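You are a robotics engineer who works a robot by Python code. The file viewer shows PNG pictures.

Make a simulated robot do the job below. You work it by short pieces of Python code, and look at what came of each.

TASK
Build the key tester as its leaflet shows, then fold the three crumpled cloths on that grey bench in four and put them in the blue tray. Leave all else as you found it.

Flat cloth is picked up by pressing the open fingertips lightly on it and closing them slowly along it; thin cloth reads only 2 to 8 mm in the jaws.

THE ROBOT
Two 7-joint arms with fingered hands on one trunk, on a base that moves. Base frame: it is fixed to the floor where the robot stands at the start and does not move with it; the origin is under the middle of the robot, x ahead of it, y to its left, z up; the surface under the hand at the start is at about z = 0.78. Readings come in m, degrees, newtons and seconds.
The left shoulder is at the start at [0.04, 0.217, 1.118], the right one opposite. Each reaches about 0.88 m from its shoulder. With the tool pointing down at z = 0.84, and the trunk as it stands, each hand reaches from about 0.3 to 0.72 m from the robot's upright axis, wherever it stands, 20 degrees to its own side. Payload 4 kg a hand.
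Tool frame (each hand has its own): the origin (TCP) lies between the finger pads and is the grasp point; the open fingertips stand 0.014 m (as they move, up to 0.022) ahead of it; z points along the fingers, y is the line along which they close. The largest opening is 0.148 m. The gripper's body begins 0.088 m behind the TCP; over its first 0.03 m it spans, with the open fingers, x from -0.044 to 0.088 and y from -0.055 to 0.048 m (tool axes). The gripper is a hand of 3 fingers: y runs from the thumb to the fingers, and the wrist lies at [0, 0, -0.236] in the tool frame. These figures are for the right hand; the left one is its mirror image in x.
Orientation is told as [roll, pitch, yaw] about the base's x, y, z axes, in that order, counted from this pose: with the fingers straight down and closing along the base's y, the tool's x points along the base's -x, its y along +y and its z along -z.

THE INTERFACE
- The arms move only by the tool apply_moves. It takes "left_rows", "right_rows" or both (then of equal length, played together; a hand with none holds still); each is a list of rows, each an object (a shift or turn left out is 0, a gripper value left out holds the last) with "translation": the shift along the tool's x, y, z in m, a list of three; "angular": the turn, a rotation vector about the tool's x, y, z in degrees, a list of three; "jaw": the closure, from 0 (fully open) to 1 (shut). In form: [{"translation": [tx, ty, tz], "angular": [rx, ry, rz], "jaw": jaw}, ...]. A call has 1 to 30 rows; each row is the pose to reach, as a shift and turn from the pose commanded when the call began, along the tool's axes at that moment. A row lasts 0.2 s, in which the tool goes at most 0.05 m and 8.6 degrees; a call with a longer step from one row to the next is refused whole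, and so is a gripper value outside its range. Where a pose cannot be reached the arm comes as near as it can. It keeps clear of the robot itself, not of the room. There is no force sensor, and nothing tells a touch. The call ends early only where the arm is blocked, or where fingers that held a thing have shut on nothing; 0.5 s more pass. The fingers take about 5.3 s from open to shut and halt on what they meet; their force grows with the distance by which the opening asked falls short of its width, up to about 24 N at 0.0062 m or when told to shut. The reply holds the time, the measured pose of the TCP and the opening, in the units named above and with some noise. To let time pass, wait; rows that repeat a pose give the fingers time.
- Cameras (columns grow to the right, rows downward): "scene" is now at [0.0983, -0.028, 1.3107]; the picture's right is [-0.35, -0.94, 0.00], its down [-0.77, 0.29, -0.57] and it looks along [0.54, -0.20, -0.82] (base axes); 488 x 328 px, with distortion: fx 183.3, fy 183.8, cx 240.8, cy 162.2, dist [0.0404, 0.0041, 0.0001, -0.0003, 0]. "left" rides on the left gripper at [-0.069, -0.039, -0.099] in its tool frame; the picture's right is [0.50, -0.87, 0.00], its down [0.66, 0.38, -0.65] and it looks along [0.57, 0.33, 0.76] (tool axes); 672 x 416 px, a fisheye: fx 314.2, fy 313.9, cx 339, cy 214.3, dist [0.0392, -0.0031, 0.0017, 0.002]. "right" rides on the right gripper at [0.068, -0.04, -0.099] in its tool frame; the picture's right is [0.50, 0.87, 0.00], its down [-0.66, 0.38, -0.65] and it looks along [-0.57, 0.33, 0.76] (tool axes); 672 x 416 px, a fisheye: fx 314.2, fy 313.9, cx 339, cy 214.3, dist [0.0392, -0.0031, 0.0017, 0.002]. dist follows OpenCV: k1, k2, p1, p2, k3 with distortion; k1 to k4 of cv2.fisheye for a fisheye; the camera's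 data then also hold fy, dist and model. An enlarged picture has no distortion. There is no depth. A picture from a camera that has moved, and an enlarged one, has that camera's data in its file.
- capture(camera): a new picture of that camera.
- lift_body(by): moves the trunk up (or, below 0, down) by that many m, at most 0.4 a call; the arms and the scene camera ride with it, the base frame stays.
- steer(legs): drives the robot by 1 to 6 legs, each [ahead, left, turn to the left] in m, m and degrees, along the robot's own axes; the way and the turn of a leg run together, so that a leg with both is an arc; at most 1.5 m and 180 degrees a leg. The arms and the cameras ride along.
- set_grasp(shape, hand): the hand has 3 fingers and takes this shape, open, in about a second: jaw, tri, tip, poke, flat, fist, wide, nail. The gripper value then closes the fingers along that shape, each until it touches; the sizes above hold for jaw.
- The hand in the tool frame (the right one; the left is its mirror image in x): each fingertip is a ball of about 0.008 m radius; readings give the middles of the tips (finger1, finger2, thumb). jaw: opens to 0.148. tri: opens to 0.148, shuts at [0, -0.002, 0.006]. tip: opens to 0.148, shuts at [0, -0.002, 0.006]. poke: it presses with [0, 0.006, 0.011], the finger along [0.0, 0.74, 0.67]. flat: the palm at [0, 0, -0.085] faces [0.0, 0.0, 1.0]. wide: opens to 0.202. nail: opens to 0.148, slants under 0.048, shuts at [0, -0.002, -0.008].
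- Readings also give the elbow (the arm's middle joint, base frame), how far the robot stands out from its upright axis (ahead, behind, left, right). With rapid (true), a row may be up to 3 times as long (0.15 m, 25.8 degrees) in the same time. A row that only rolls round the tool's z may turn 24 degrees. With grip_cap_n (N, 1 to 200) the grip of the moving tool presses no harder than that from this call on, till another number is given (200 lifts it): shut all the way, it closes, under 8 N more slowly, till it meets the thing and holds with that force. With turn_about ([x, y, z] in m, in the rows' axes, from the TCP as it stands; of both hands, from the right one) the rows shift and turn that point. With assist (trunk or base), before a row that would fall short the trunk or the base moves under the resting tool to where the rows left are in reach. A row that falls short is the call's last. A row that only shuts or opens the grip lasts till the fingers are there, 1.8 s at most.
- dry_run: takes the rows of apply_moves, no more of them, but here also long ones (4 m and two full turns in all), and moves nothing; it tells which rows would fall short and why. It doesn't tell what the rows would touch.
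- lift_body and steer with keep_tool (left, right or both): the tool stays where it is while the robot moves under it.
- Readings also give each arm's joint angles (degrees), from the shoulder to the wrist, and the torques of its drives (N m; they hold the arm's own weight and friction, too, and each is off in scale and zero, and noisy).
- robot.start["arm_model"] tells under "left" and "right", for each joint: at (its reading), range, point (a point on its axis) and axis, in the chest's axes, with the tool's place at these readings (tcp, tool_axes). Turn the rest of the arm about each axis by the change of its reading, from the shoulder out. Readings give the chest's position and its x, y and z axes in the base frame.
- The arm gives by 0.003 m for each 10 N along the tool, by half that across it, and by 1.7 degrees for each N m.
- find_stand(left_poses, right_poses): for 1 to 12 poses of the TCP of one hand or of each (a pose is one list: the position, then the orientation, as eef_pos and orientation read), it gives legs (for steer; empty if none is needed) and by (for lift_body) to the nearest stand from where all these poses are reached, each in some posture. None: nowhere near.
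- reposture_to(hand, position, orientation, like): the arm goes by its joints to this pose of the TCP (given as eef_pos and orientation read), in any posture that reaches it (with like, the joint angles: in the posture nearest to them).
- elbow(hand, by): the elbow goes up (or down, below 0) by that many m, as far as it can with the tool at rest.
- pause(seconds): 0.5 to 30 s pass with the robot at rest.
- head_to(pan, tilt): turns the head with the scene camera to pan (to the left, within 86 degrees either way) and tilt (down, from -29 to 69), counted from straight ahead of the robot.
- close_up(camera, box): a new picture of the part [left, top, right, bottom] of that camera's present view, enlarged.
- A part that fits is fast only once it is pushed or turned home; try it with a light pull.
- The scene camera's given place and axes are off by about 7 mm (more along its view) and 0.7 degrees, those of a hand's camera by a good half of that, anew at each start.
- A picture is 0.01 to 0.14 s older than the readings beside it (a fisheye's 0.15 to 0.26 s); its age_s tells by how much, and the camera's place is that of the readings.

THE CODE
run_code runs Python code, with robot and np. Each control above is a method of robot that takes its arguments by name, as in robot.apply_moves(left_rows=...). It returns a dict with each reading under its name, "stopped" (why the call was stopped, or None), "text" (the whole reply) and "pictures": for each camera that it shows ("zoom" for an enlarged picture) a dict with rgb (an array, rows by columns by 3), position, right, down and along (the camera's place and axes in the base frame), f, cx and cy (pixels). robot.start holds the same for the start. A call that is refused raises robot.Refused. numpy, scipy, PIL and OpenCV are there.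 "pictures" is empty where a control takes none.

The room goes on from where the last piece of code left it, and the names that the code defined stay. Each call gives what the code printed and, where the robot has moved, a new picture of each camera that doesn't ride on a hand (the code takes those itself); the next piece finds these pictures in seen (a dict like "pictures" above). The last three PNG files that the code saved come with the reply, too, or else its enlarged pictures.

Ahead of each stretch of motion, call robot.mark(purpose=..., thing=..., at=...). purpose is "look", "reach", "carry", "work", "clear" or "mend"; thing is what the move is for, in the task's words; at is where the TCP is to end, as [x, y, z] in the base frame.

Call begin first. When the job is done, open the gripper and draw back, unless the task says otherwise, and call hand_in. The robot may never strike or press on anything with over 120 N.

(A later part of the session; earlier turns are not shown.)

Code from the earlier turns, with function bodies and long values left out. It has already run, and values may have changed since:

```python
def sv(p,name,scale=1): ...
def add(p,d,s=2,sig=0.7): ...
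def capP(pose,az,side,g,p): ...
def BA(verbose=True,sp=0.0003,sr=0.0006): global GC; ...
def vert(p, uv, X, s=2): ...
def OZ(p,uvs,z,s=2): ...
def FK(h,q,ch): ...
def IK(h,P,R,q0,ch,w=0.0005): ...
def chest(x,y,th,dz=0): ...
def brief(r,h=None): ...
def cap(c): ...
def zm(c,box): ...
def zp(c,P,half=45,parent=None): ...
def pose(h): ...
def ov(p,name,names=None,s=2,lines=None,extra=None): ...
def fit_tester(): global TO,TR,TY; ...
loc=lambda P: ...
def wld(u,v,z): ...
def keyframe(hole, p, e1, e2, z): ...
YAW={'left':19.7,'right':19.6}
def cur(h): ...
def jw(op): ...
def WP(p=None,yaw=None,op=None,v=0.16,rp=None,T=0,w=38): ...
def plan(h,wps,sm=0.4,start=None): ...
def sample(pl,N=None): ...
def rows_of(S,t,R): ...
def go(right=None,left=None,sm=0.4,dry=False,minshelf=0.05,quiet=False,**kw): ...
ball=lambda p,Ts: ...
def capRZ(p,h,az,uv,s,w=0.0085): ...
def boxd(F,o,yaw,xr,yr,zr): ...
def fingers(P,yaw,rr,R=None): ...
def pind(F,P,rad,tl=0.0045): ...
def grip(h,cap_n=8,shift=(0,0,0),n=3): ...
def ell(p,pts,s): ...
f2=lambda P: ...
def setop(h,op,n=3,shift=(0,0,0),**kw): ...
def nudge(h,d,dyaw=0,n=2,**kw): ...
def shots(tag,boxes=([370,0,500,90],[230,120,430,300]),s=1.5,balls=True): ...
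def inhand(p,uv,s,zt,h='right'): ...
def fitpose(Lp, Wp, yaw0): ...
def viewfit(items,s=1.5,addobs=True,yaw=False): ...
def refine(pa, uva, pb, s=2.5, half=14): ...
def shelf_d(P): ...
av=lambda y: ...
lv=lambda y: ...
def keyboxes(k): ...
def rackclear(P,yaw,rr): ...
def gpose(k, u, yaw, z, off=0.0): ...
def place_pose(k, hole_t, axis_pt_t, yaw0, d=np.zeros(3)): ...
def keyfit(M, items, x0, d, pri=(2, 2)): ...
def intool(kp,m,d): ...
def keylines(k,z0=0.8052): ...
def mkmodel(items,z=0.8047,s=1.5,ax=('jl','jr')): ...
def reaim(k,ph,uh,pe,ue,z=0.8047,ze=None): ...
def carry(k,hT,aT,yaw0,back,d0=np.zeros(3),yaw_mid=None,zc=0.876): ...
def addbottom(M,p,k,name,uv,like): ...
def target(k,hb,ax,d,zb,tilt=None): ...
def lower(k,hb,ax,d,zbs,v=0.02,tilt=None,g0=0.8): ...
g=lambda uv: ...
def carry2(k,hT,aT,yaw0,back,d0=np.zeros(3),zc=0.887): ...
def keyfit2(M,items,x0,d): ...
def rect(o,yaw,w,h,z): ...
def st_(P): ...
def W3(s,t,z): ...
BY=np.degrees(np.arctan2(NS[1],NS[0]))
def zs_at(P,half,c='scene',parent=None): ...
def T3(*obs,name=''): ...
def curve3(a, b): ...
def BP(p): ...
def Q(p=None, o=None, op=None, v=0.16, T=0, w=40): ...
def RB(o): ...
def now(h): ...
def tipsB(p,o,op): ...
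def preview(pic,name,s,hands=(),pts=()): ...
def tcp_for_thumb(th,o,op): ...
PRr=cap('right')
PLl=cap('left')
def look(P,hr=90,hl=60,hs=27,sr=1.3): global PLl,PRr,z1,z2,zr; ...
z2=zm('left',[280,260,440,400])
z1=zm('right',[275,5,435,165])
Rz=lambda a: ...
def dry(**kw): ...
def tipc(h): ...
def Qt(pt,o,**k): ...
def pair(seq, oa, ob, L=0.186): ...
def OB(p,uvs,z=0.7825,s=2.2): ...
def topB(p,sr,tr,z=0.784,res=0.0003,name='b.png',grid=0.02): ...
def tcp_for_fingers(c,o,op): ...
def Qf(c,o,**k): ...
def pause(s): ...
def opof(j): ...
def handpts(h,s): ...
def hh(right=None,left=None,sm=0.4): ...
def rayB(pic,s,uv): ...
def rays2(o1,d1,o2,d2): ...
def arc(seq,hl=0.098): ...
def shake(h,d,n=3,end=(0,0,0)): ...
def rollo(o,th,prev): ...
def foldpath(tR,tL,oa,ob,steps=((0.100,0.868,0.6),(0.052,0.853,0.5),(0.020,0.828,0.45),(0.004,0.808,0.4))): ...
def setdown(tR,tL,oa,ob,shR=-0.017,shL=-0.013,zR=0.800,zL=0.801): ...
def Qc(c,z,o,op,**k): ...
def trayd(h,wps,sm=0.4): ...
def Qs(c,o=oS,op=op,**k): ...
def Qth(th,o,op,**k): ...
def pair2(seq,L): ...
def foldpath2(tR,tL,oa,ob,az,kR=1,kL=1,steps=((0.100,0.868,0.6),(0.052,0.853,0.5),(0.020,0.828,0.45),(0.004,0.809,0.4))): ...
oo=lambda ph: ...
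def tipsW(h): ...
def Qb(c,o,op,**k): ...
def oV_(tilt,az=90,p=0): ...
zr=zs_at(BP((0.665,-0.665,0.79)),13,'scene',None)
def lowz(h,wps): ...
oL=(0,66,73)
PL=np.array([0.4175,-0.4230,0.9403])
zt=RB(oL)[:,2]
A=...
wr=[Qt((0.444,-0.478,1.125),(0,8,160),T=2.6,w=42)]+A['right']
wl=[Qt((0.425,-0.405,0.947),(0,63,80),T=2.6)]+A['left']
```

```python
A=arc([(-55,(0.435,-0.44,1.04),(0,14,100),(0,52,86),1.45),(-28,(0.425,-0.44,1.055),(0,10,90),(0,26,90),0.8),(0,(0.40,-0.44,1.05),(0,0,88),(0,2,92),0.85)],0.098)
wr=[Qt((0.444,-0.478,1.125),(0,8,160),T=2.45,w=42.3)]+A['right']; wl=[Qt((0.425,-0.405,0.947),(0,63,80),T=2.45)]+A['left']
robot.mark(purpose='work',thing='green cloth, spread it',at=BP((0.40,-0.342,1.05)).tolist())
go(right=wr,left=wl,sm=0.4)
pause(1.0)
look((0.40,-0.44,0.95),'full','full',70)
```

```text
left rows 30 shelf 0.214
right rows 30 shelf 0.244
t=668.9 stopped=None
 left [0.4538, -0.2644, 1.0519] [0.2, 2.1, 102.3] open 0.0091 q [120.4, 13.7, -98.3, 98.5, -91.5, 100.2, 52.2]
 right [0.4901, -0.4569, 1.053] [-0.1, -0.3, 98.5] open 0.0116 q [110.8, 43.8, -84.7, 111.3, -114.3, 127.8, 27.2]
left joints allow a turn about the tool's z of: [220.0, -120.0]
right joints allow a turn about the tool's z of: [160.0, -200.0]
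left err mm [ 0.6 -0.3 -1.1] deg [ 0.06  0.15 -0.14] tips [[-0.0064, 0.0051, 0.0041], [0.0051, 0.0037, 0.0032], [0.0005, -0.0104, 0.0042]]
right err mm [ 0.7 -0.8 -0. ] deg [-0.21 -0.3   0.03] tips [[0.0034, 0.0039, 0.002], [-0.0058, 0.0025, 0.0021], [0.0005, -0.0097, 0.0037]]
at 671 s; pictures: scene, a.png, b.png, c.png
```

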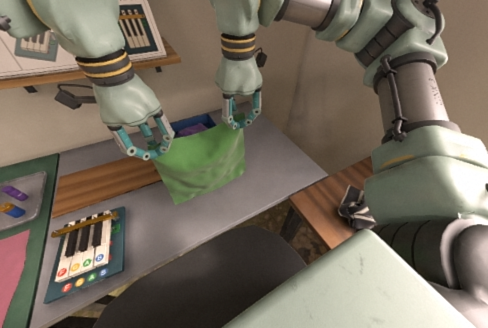

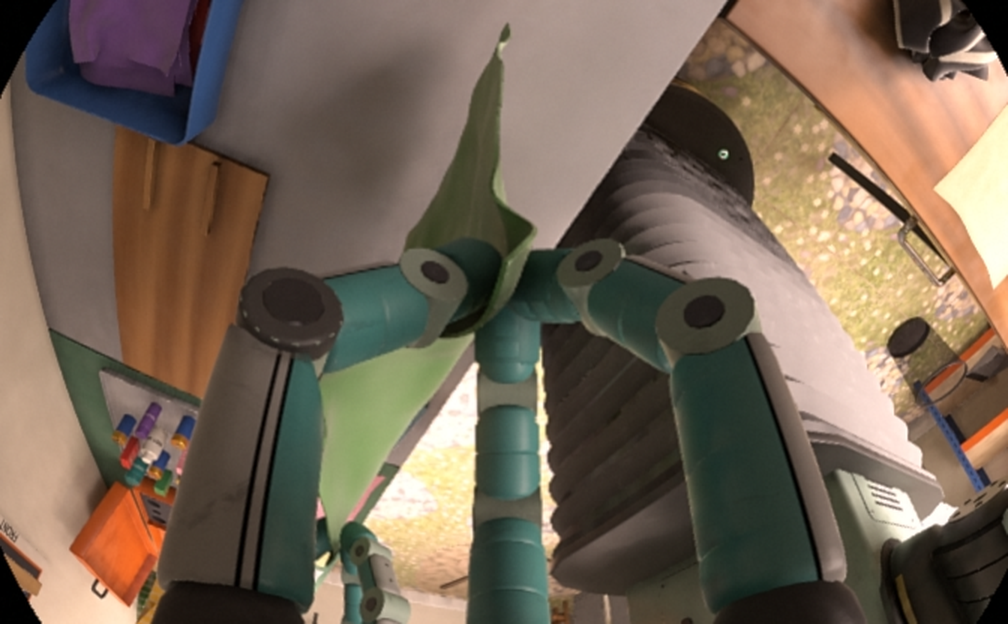

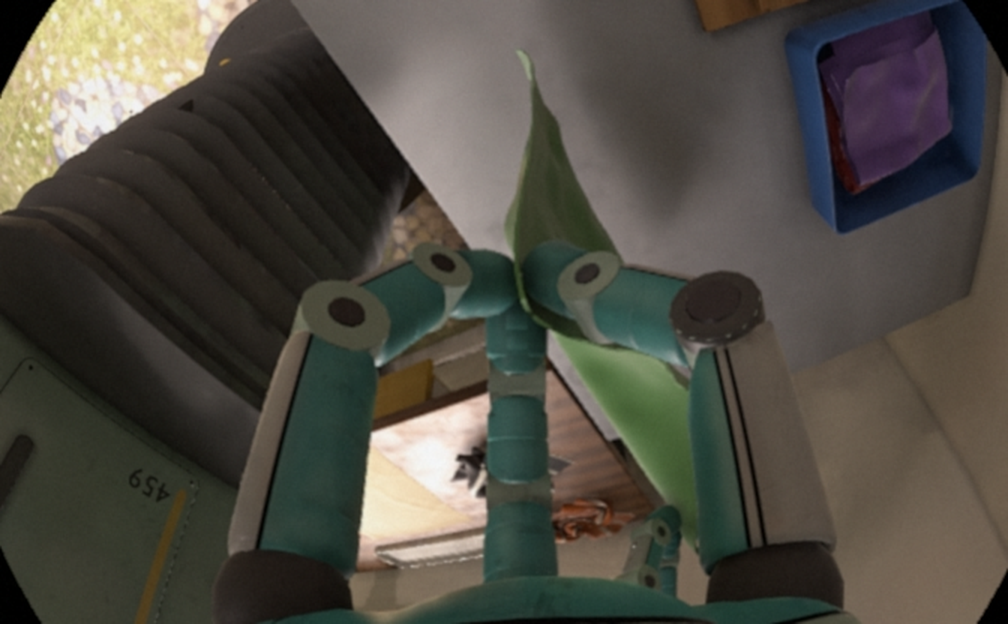

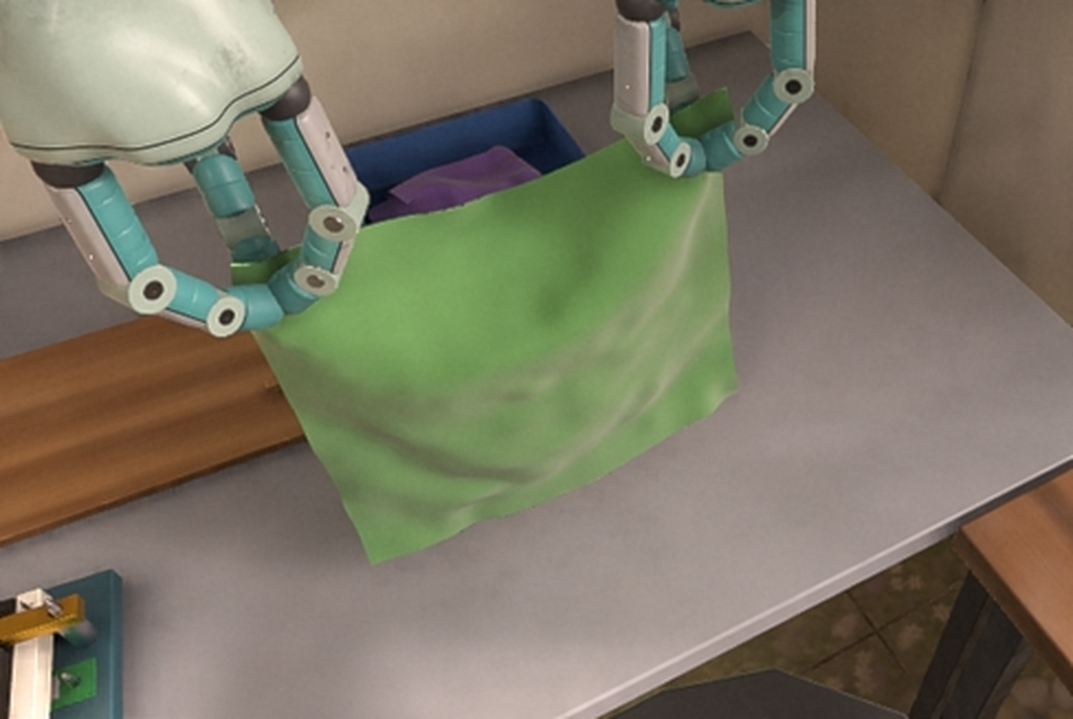

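```python
BR=T3((z1,1.5,(506,24)),(zr,2.2,(739,389)),name='BR')
BL=T3((z2,1.5,(519,51)),(zr,2.2,(372,565)),name='BL')
TR=T3((z1,1.5,(533,230)),(zr,2.2,(725,88)),name='TR')
TL=T3((z2,1.5,(517,262)),(zr,2.2,(231,263)),name='TL')
print(tipc('right'),tipc('left'), np.linalg.norm(BR-BL))
look((0.40,-0.44,1.05),0,0,55)
za=zs_at(BP(tipc('right')),80,'right',PRr); sv(za,'a.png',1.5)
zb=zs_at(BP(tipc('left')),80,'left',PLl); sv(zb,'b.png',1.5)
```

```text
BR [ 0.4223 -0.5783  0.8248] err mm [0.9 0.9]
BL [ 0.4172 -0.3261  0.8101] err mm [1.1 1.1]
TR [ 0.4105 -0.5633  1.0674] err mm [3.8 3.8]
TL [ 0.4072 -0.3296  1.0579] err mm [3.1 3.1]
[ 0.4005 -0.5388  1.05  ] [ 0.4004 -0.3421  1.0488] 0.25274670539048366
at 675 s; pictures: c.png, a.png, b.png
```

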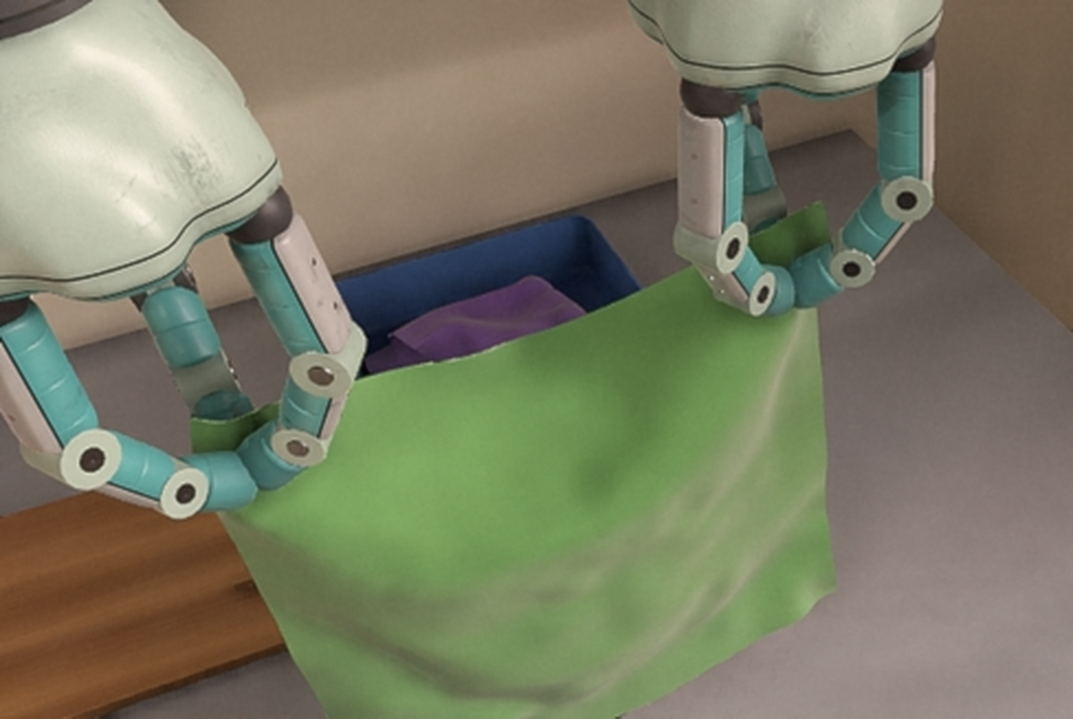

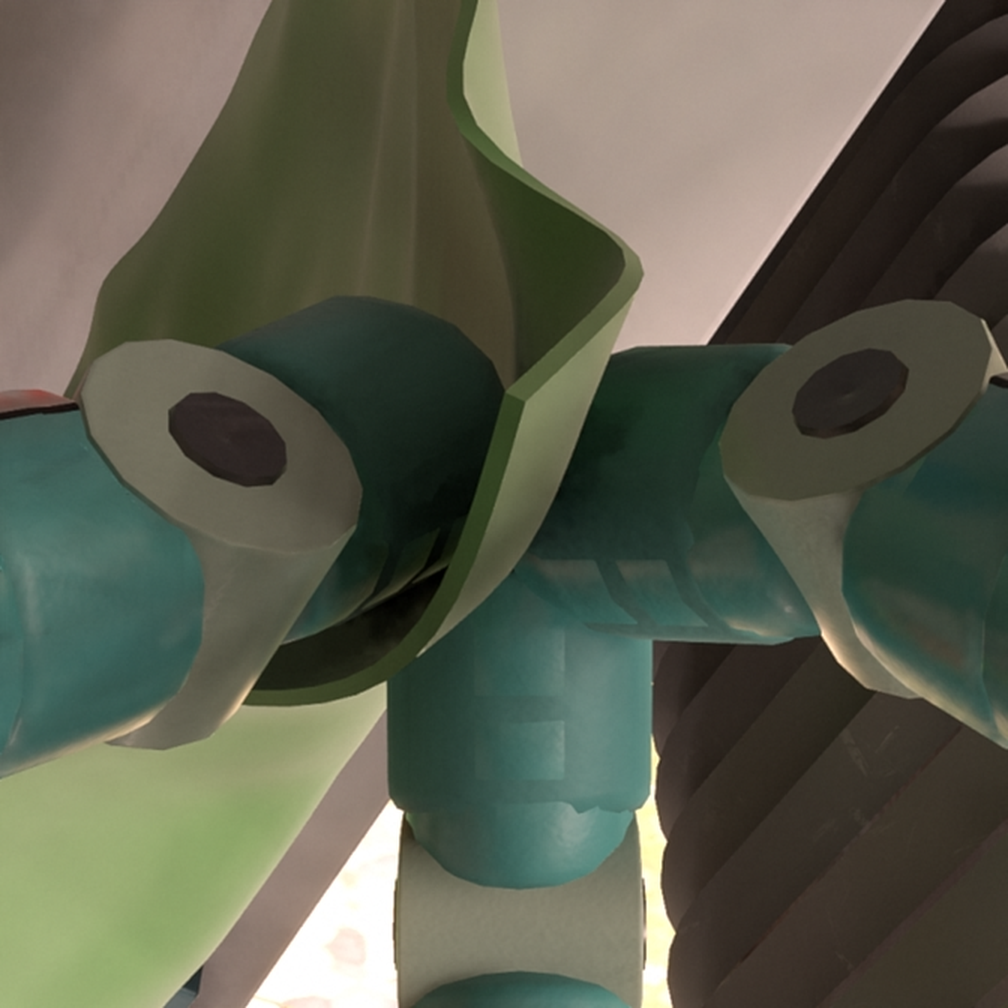

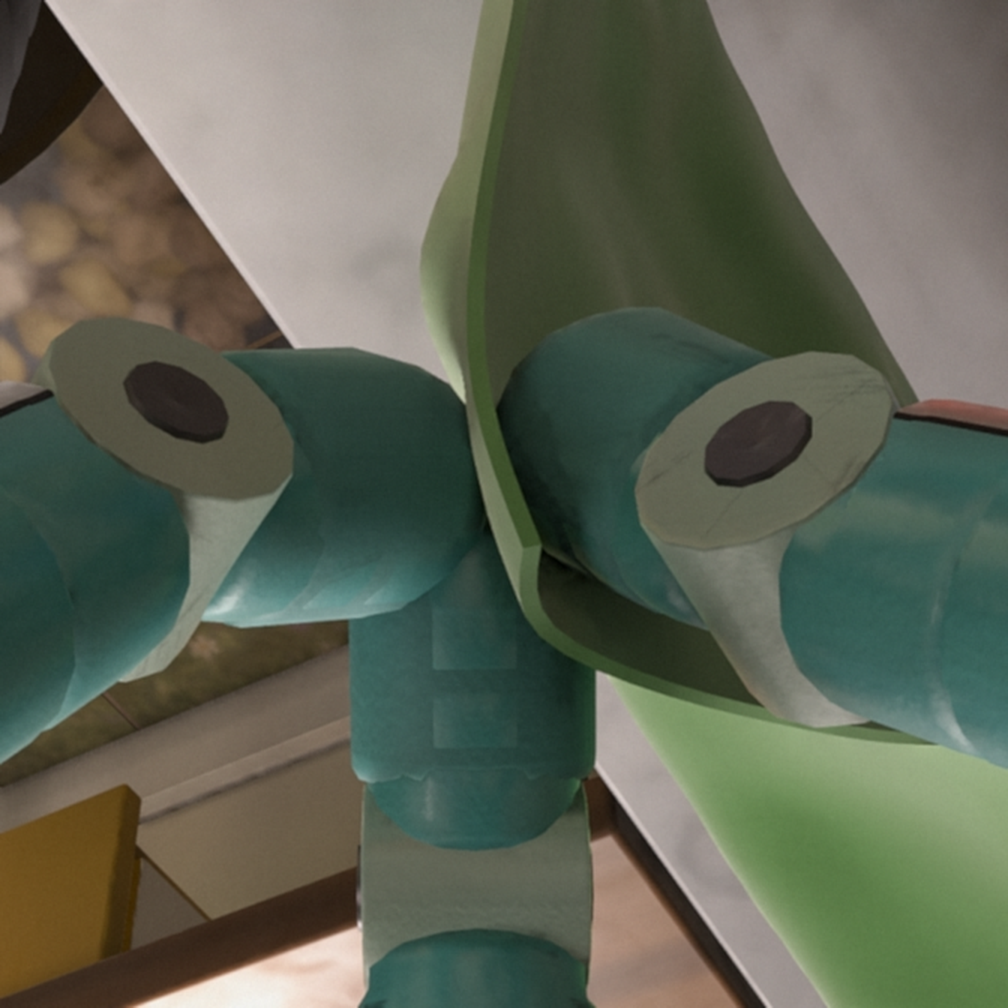

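```python
TR=T3((za,1.5,(516,395)),(zr,2.2,(821,201)),name='TR')
TL=T3((zb,1.5,(532,546)),(zr,2.2,(190,419)),name='TL')
print(TR-tipc('right'),TL-tipc('left'),np.linalg.norm(TR-TL),np.linalg.norm(TR-BR),np.linalg.norm(TL-BL))
```

```text
TR [ 0.4103 -0.5595  1.0702] err mm [0.2 0.2]
TL [ 0.4059 -0.3335  1.0637] err mm [0.6 0.6]
[ 0.0098 -0.0206  0.0203] [0.0054 0.0086 0.015 ] 0.226153836617951 0.24646862920132986 0.2540074577166715
at 677 s; pictures: none, as the robot has not moved
```

```python
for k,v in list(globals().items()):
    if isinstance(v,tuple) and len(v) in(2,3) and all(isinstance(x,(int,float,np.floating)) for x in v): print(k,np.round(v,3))
for k,v in list(globals().items()):
    if isinstance(v,dict) and set(v)=={'right','left'} and isinstance(v['right'],list) and v['right'] and isinstance(v['right'][0],dict):
        print(k)
        for h in v:
            for x in v[h]: print('  ',h,None if x['p'] is None else np.round(st_(x['p']),3),x['rp'],None if x['yaw'] is None else round(x['yaw']-BY),x['op'],x['T'])
```

```text
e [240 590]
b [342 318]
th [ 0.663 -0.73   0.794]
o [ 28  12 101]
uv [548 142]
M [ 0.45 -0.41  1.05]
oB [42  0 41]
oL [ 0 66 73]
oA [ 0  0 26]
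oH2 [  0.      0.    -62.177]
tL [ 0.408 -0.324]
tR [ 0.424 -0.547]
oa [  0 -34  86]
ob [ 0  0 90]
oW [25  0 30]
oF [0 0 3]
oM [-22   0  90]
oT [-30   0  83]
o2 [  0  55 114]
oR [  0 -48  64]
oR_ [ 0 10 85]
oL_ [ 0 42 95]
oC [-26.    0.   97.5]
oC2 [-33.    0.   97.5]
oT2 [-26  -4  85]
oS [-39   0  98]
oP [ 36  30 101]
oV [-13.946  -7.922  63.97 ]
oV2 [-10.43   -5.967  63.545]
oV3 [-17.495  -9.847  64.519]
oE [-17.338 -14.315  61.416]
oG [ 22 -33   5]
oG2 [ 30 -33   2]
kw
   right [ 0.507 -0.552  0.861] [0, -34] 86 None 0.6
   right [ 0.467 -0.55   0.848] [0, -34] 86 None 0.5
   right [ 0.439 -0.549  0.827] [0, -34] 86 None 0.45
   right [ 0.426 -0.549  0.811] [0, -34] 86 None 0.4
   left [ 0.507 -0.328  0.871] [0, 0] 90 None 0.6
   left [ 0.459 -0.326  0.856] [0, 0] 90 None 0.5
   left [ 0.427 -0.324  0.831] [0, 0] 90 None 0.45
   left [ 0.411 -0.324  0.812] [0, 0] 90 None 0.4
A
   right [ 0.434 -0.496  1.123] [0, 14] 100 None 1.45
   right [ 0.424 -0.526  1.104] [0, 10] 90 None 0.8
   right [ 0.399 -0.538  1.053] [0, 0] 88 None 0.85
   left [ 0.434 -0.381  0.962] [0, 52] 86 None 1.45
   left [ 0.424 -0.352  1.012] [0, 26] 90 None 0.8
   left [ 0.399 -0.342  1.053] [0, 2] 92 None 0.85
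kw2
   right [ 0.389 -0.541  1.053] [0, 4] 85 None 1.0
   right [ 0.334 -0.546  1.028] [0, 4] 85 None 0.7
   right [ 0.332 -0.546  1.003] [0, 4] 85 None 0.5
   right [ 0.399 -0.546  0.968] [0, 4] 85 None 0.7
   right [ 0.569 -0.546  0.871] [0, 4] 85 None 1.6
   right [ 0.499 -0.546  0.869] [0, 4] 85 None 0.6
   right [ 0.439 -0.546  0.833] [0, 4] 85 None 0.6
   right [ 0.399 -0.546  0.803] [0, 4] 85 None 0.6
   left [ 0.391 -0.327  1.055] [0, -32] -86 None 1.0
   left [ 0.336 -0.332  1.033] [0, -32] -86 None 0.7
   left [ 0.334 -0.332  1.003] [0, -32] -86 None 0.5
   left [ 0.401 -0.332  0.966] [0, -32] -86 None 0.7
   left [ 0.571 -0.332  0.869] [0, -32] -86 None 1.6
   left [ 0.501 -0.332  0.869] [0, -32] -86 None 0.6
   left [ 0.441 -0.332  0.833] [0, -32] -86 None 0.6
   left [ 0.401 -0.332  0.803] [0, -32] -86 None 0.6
at 677 s; pictures: none, as the robot has not moved
```

```python
oa,ob=(0,-4,87),(0,2,92)
kw=pair2([((0.335,1.026),(0.335,1.035),-0.435,oa,ob,0.8),((0.333,0.994),(0.333,1.003),-0.435,oa,ob,0.5),((0.396,0.961),(0.40,0.968),-0.435,oa,ob,0.7),((0.563,0.866),(0.570,0.868),-0.435,oa,ob,1.6)],0.206)
print(dry(**kw),hh(kw['right'],kw['left']).min(),trayd('right',kw['right']).min())
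```

```text
every row is in reach 100 46
at 680 s; pictures: scene
```

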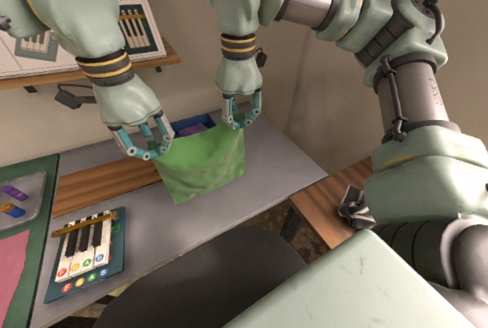

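```python
robot.mark(purpose='work',thing='green cloth, lay it flat',at=BP((0.567,-0.435,0.867)).tolist())
go(**kw,sm=0.4)
look((0.47,-0.44,0.80),'full','full',50)
```

```text
left rows 20 shelf 0.115
right rows 20 shelf 0.133
t=685.4 stopped=None
 left [0.6185, -0.2223, 0.8709] [0.1, 2.1, 102.8] open 0.0091 q [98.5, 4.1, -110.3, 60.8, -98.1, 90.0, 28.5]
 right [0.6491, -0.426, 0.8688] [0.2, -4.0, 97.7] open 0.0116 q [88.1, 32.9, -88.5, 77.2, -122.3, 105.5, 13.8]
left joints allow a turn about the tool's z of: [200.0, -150.0]
right joints allow a turn about the tool's z of: [180.0, -190.0]
left err mm [0.  0.8 0.2] deg [-0.02  0.1   0.28] tips [[-0.0048, 0.006, 0.0031], [0.0051, 0.0037, 0.0032], [0.0005, -0.0104, 0.0042]]
right err mm [-0.5  0.9 -0.3] deg [ 0.13 -0.04  0.18] tips [[0.0034, 0.0039, 0.002], [-0.0058, 0.0025, 0.0021], [0.0005, -0.0097, 0.0037]]
at 686 s; pictures: scene, a.png, b.png, c.png
```

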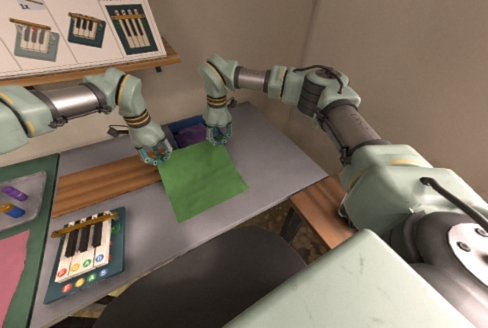

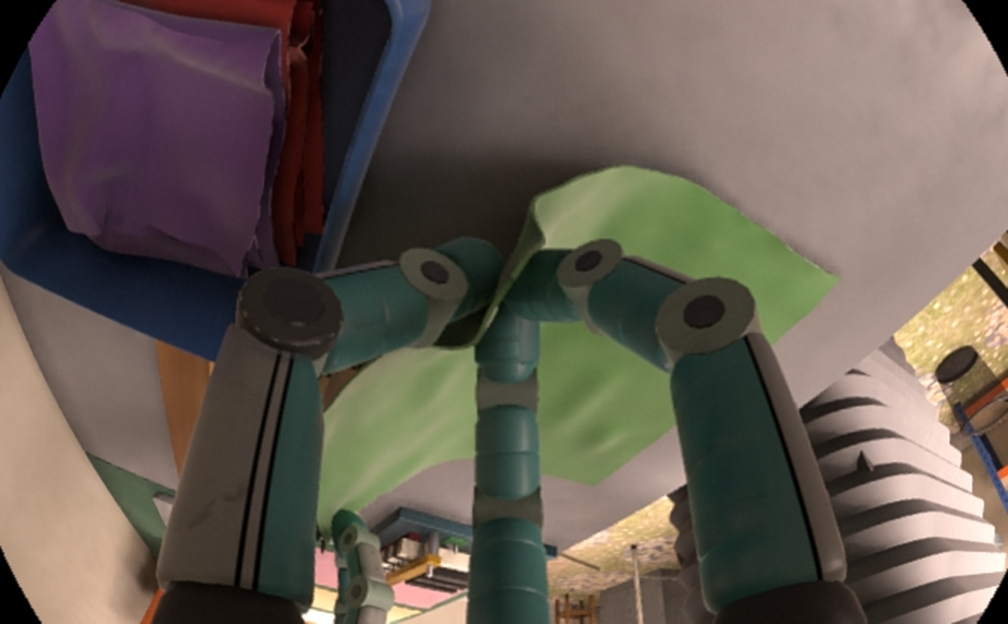

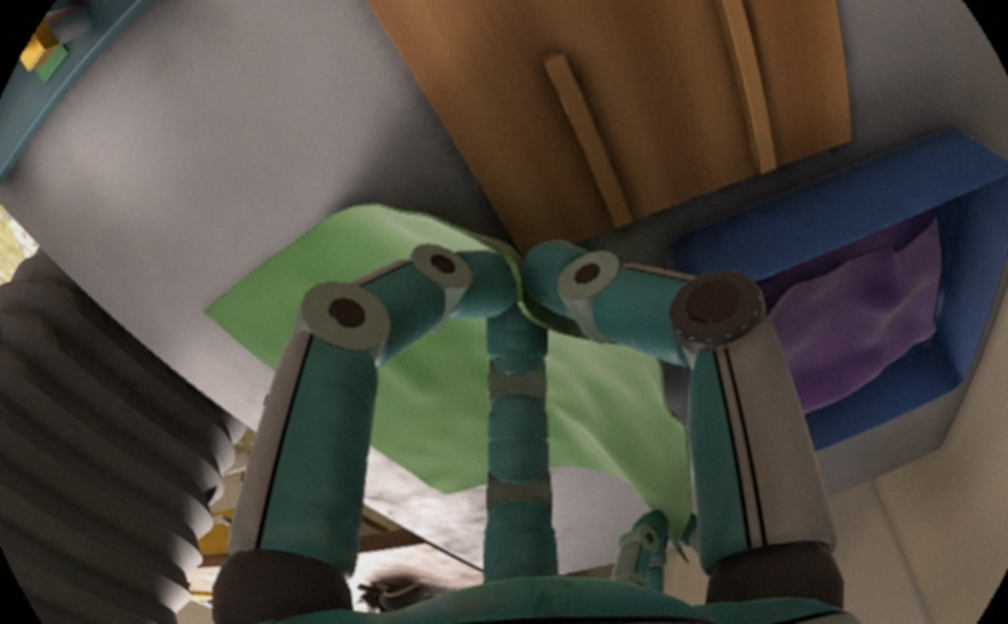

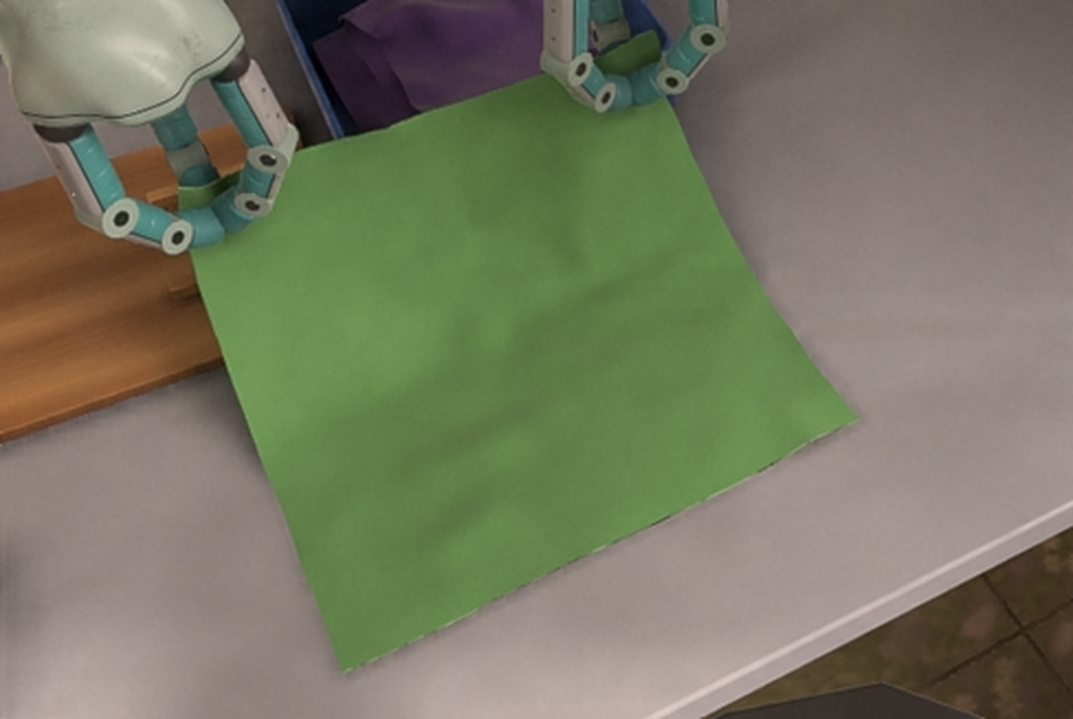

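```python
NR=T3((z1,1.5,(838,281)),(zr,2.2,(858,419)),(z2,1.5,(445,493)),name='NR')
NL=T3((z2,1.5,(205,312)),(zr,2.2,(344,671)),(z1,1.5,(593,485)),name='NL')
print(OB(zr,[(858,419),(344,671),(600,549),(770,300),(275,490)],0.783,2.2)); print(OB(z1,[(838,281)],0.783,1.5),OB(z2,[(205,312)],0.783,1.5))
```

```text
NR [ 0.3776 -0.5685  0.7806] err mm [1.1 1.2 1. ]
NL [ 0.3699 -0.3153  0.7815] err mm [0.4 0.5 0.6]
[[ 0.3762 -0.5689  0.783 ]
 [ 0.3685 -0.3155  0.783 ]
 [ 0.3705 -0.4321  0.783 ]
 [ 0.4619 -0.5657  0.783 ]
 [ 0.4696 -0.3112  0.783 ]]
[[ 0.3796 -0.568   0.783 ]] [[ 0.3718 -0.3153  0.783 ]]
at 686 s; pictures: none, as the robot has not moved
```

```python
tR,tL=(0.400,-0.5415),(0.388,-0.3305)
oa,ob=(0,-2,90),(0,2,93)
kw=foldpath2(tR,tL,oa,ob,2,kR=0.95,kL=1.0)
print(dry(**kw))
robot.mark(purpose='work',thing='green cloth, first fold',at=BP((0.394,-0.436,0.805)).tolist())
go(**kw,sm=0.4)
look((0.43,-0.44,0.79),'full','full',50)
```

```text
every row is in reach
left rows 12 shelf 0.122
right rows 12 shelf 0.137
t=692.0 stopped=None
 left [0.4431, -0.2539, 0.8115] [0.0, 2.1, 103.3] open 0.0091 q [96.5, 13.7, -111.4, 108.7, -113.3, 79.3, 74.1]
 right [0.4935, -0.4588, 0.8123] [0.1, -2.0, 100.2] open 0.0116 q [79.4, 47.3, -89.1, 117.8, -131.3, 103.0, 38.9]
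left joints allow a turn about the tool's z of: [250.0, -130.0]
right joints allow a turn about the tool's z of: [160.0, -230.0]
left err mm [ 0.1  0.  -0.2] deg [-0.15  0.08 -0.2 ] tips [[-0.0048, 0.006, 0.0031], [0.0051, 0.0037, 0.0032], [0.0005, -0.0104, 0.0042]]
right err mm [-0.2  0.1  0.5] deg [-0.05 -0.02 -0.3 ] tips [[0.0034, 0.0039, 0.002], [-0.0058, 0.0025, 0.0021], [0.0005, -0.0097, 0.0037]]
at 693 s; pictures: scene, a.png, b.png, c.png
```

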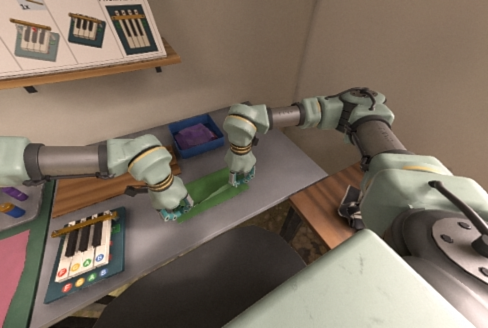

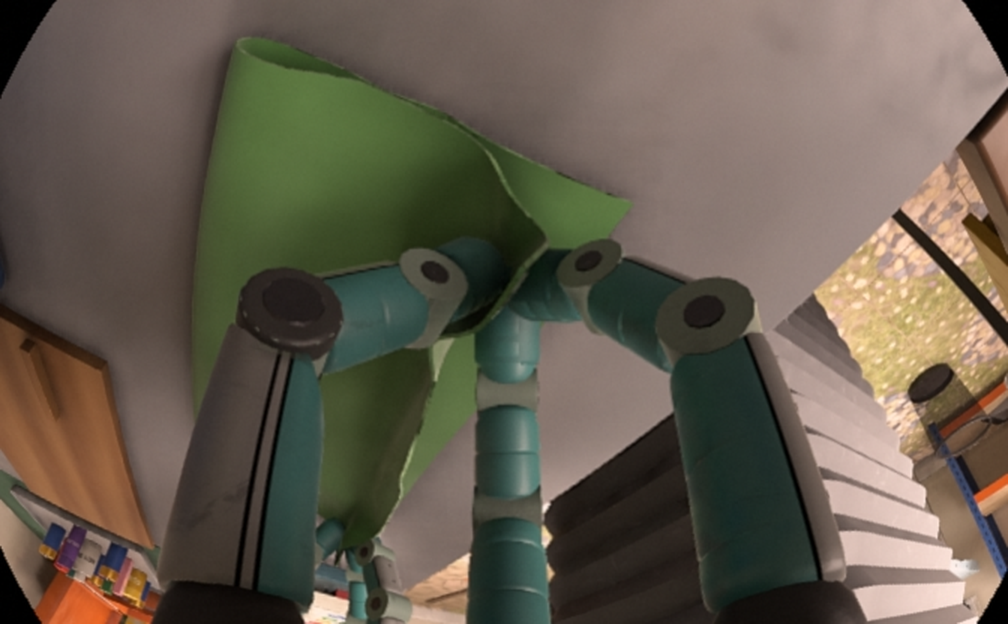

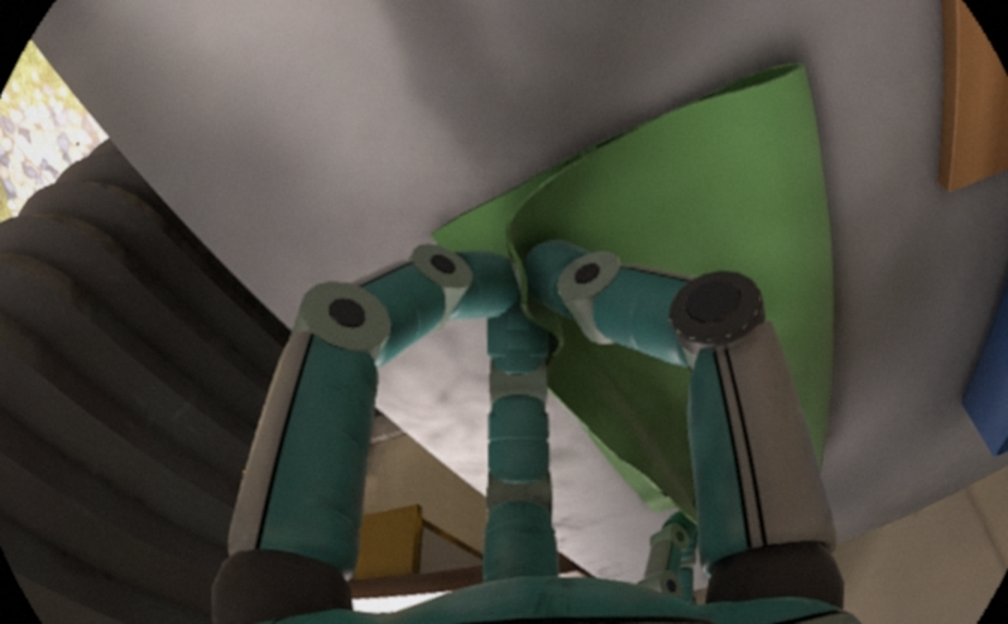

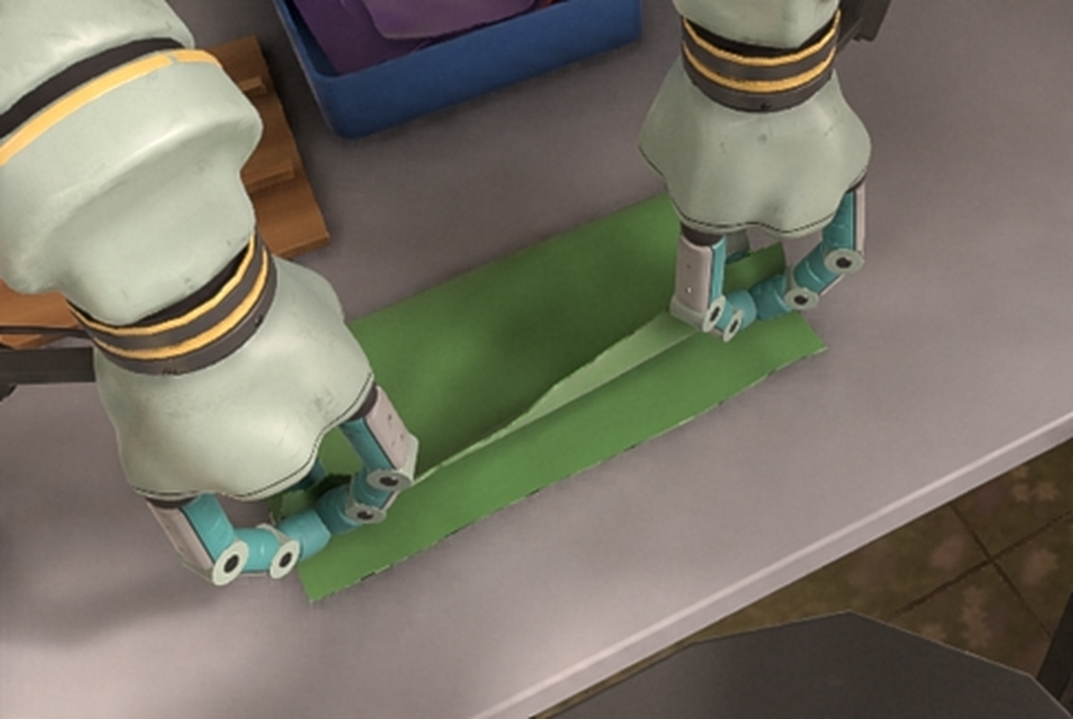

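```python
print(OB(z1,[(240,42)],0.787,1.5),OB(z2,[(802,67)],0.787,1.5))
print(OB(z1,[(631,202)],0.782,1.5),OB(z2,[(433,235)],0.782,1.5))
print(OB(zr,[(827,349),(312,602)],0.783,2.2),OB(zr,[(660,197),(520,250),(355,320)],0.79,2.2))
print(tipc('right'),tipc('left'))
```

```text
[[ 0.4953 -0.5642  0.787 ]] [[ 0.4919 -0.3095  0.787 ]]
[[ 0.3778 -0.5708  0.782 ]] [[ 0.3684 -0.3153  0.782 ]]
[[ 0.3747 -0.5689  0.783 ]
 [ 0.3669 -0.3155  0.783 ]] [[ 0.4944 -0.5369  0.79  ]
 [ 0.4959 -0.4594  0.79  ]
 [ 0.4932 -0.3733  0.79  ]]
[ 0.4036 -0.5414  0.8093] [ 0.392  -0.3304  0.8088]
at 696 s; pictures: none, as the robot has not moved
```

```python
oa,ob=(-12,-2,90),(-12,2,93)
def rel(p,o,sgn,k):
    p=np.array(p); th=Qt(p,o); thb=tipsB(st_(th['p']),o,0.002)[2]
    return [Qt(p,o,T=0.45),Qth(thb+[0.001,0,0.003],o,0.038,T=1.4),Qth(thb+[-k,sgn*0.001,0.011],o,0.04,T=0.5),Qth(thb+[-k-0.006,sgn*0.002,0.05],o,0.044,T=0.5)]
wr=rel((0.397,-0.5422,0.8012),oa,-1,0.012); wl=rel((0.390,-0.3298,0.8012),ob,1,0.012)
wr+=[Qc((0.43,-0.47),0.865,(-22,0,92),0.064,T=1.0)]; wl+=[Qt((0.40,-0.24,0.915),(0,35,95),op=0.044,T=1.0)]
print(lowz('right',wr)[1],lowz('left',wl)[1]); print(dry(right=wr,left=wl),hh(wr,wl).min())
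```

```text
[14 11  8  6  5  5  4  4  3  3  4  7 12 22 37 48 55 60 64 69 73 74] [ 13  11   8   6   5   5   4   4   3   3   4   7  12  22  37  50  62  73  84  95 104 107]
every row is in reach 99
at 698 s; pictures: scene
```

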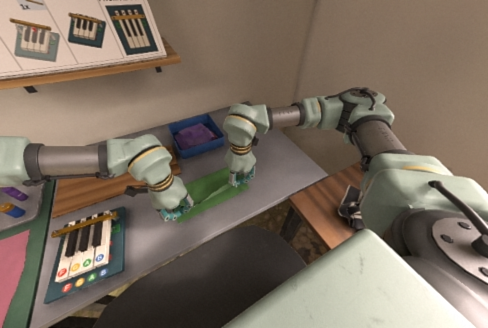

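```python
def rel(p,o,sgn,k):
    p=np.array(p); th=Qt(p,o); thb=tipsB(st_(th['p']),o,0.002)[2]
    return [Qt(p,o,T=0.45),Qth(thb+[0.001,0,0.0045],o,0.038,T=1.4),Qth(thb+[-k,sgn*0.001,0.012],o,0.04,T=0.5),Qth(thb+[-k-0.006,sgn*0.002,0.05],o,0.044,T=0.5)]
wr=rel((0.397,-0.5422,0.8012),oa,-1,0.012); wl=rel((0.390,-0.3298,0.8012),ob,1,0.012)
robot.mark(purpose='clear',thing='green cloth',at=BP((0.36,-0.436,0.85)).tolist())
go(right=wr,left=wl,sm=0.3)
look((0.43,-0.44,0.79),'full','full',50)
```

```text
left rows 16 shelf 0.306
right rows 16 shelf 0.298
t=702.2 stopped=None
 left [0.4023, -0.2598, 0.8495] [-11.6, 2.1, 103.4] open 0.0430 q [102.2, 11.8, -110.6, 126.6, -128.0, 85.7, 95.0]
 right [0.4489, -0.4701, 0.8496] [-11.6, -1.6, 100.6] open 0.0433 q [81.6, 52.7, -88.2, 138.8, -142.9, 107.2, 52.3]
left joints allow a turn about the tool's z of: [300.0, -110.0]
right joints allow a turn about the tool's z of: [140.0, -260.0]
left err mm [-0.2  0.1  0.5] deg [ 0.25  0.06 -0.09] tips [[-0.025, 0.0155, 0.0053], [0.0258, 0.0161, 0.0066], [0.0004, -0.0309, 0.0057]]
right err mm [ 0.1 -0.3  0. ] deg [0.24 0.4  0.09] tips [[0.0262, 0.0159, 0.0069], [-0.0247, 0.014, 0.0062], [0.0002, -0.0302, 0.007]]
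at 702 s; pictures: scene, a.png, b.png, c.png
```

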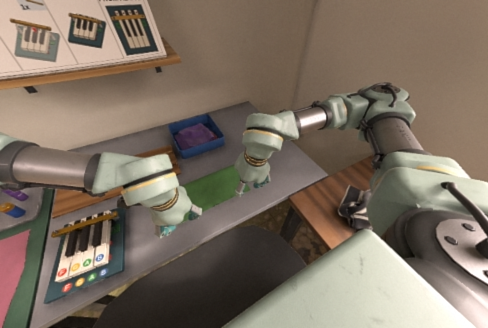

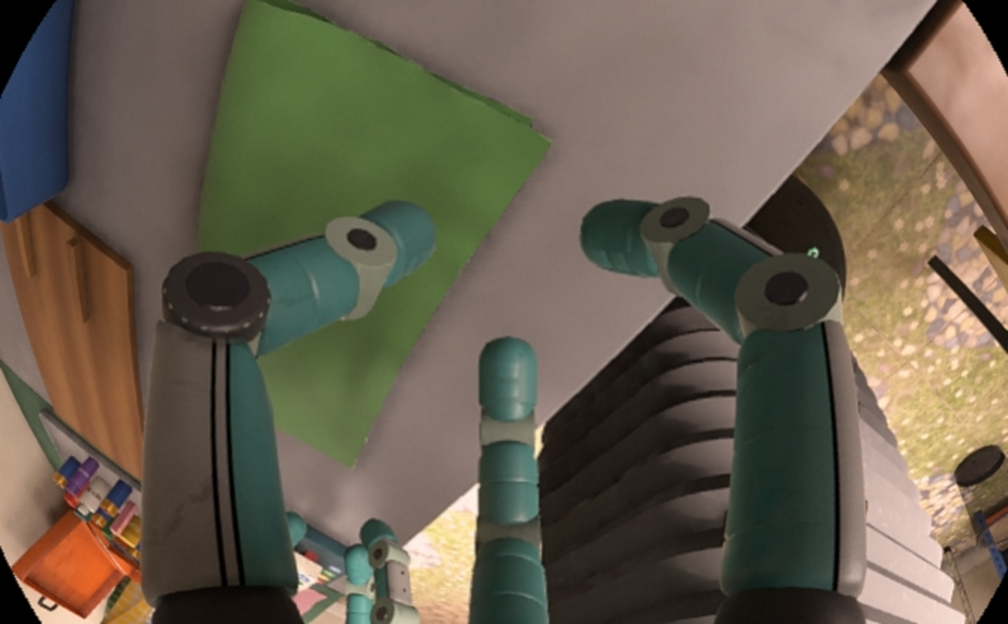

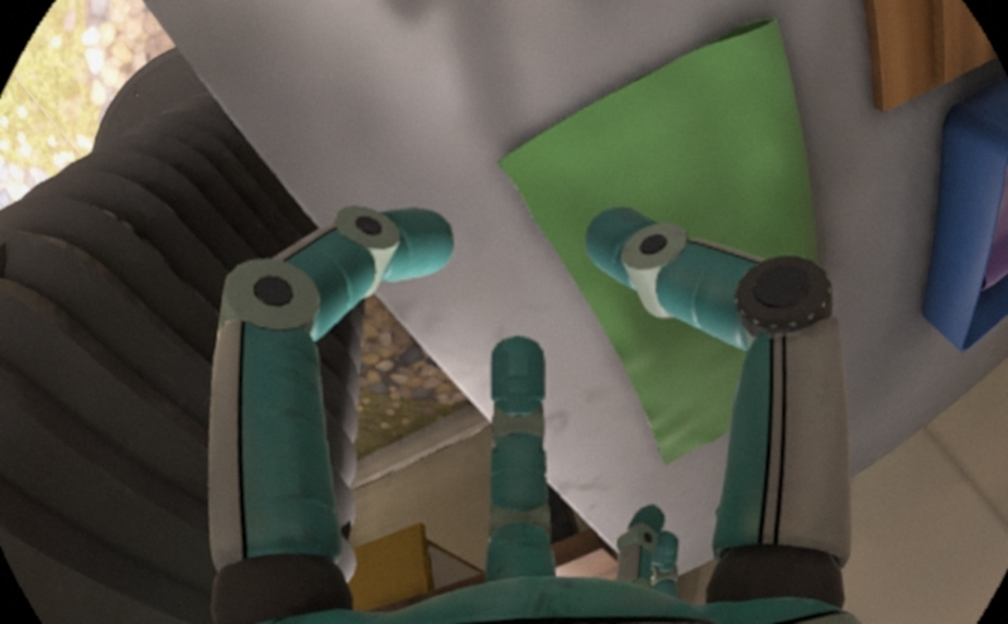

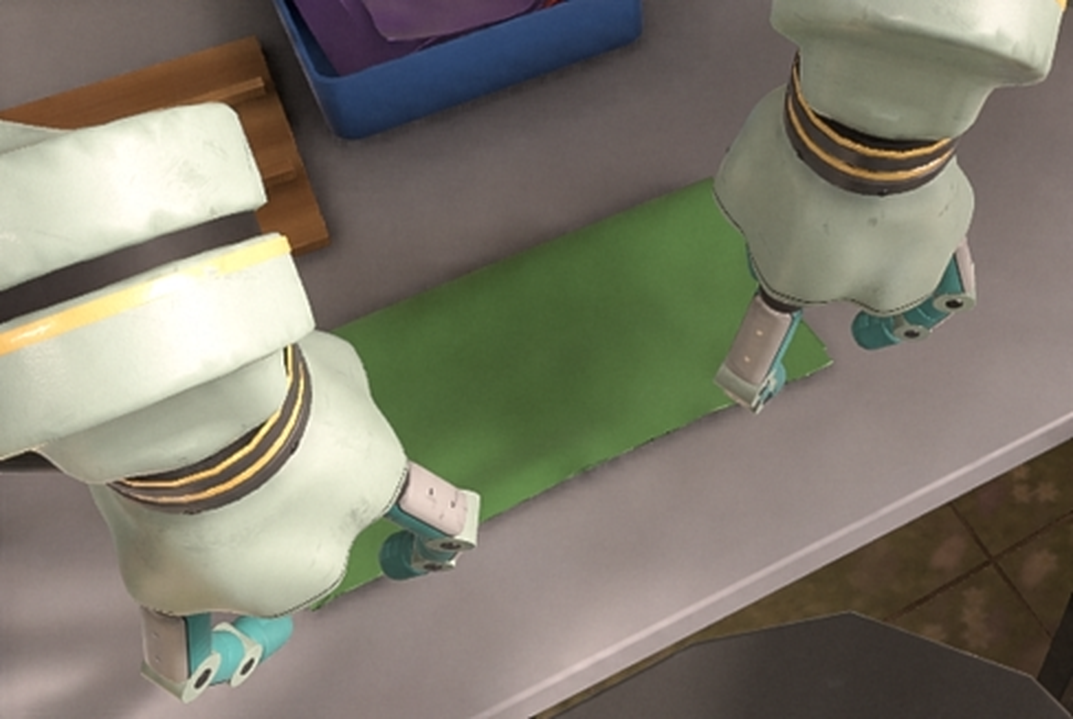

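```python
a=OB(z1,[(551,143),(532,122),(245,3),(353,467)],0.783,1.5); b=OB(z2,[(499,162),(776,19),(667,463)],0.783,1.5); print(a,b)
print(OB(z1,[(247,1)],0.787,1.5),OB(z2,[(776,19)],0.787,1.5))
print(OB(zr,[(833,361),(600,466),(482,521)],0.783,2.2),OB(zr,[(712,180),(520,252),(335,328)],0.789,2.2))
topB(PRr,(0.35,0.52),(-0.60,-0.28),z=0.784,name='a.png'); topB(PLl,(0.35,0.52),(-0.60,-0.28),z=0.784,name='b.png')
look((0.71,-0.49,0.81),0,0,30)
```

```text
[[ 0.3666 -0.5664  0.783 ]
 [ 0.3762 -0.5692  0.783 ]
 [ 0.5016 -0.5574  0.783 ]
 [ 0.363  -0.31    0.783 ]] [[ 0.3636 -0.3158  0.783 ]
 [ 0.4977 -0.3128  0.783 ]
 [ 0.3688 -0.5713  0.783 ]]
[[ 0.4978 -0.5598  0.787 ]] [[ 0.4945 -0.3114  0.787 ]]
[[ 0.3677 -0.5682  0.783 ]
 [ 0.3687 -0.4472  0.783 ]
 [ 0.3684 -0.391   0.783 ]] [[ 0.4934 -0.5669  0.789 ]
 [ 0.496  -0.4592  0.789 ]
 [ 0.4944 -0.3634  0.789 ]]
at 702 s; pictures: a.png, b.png, c.png
```

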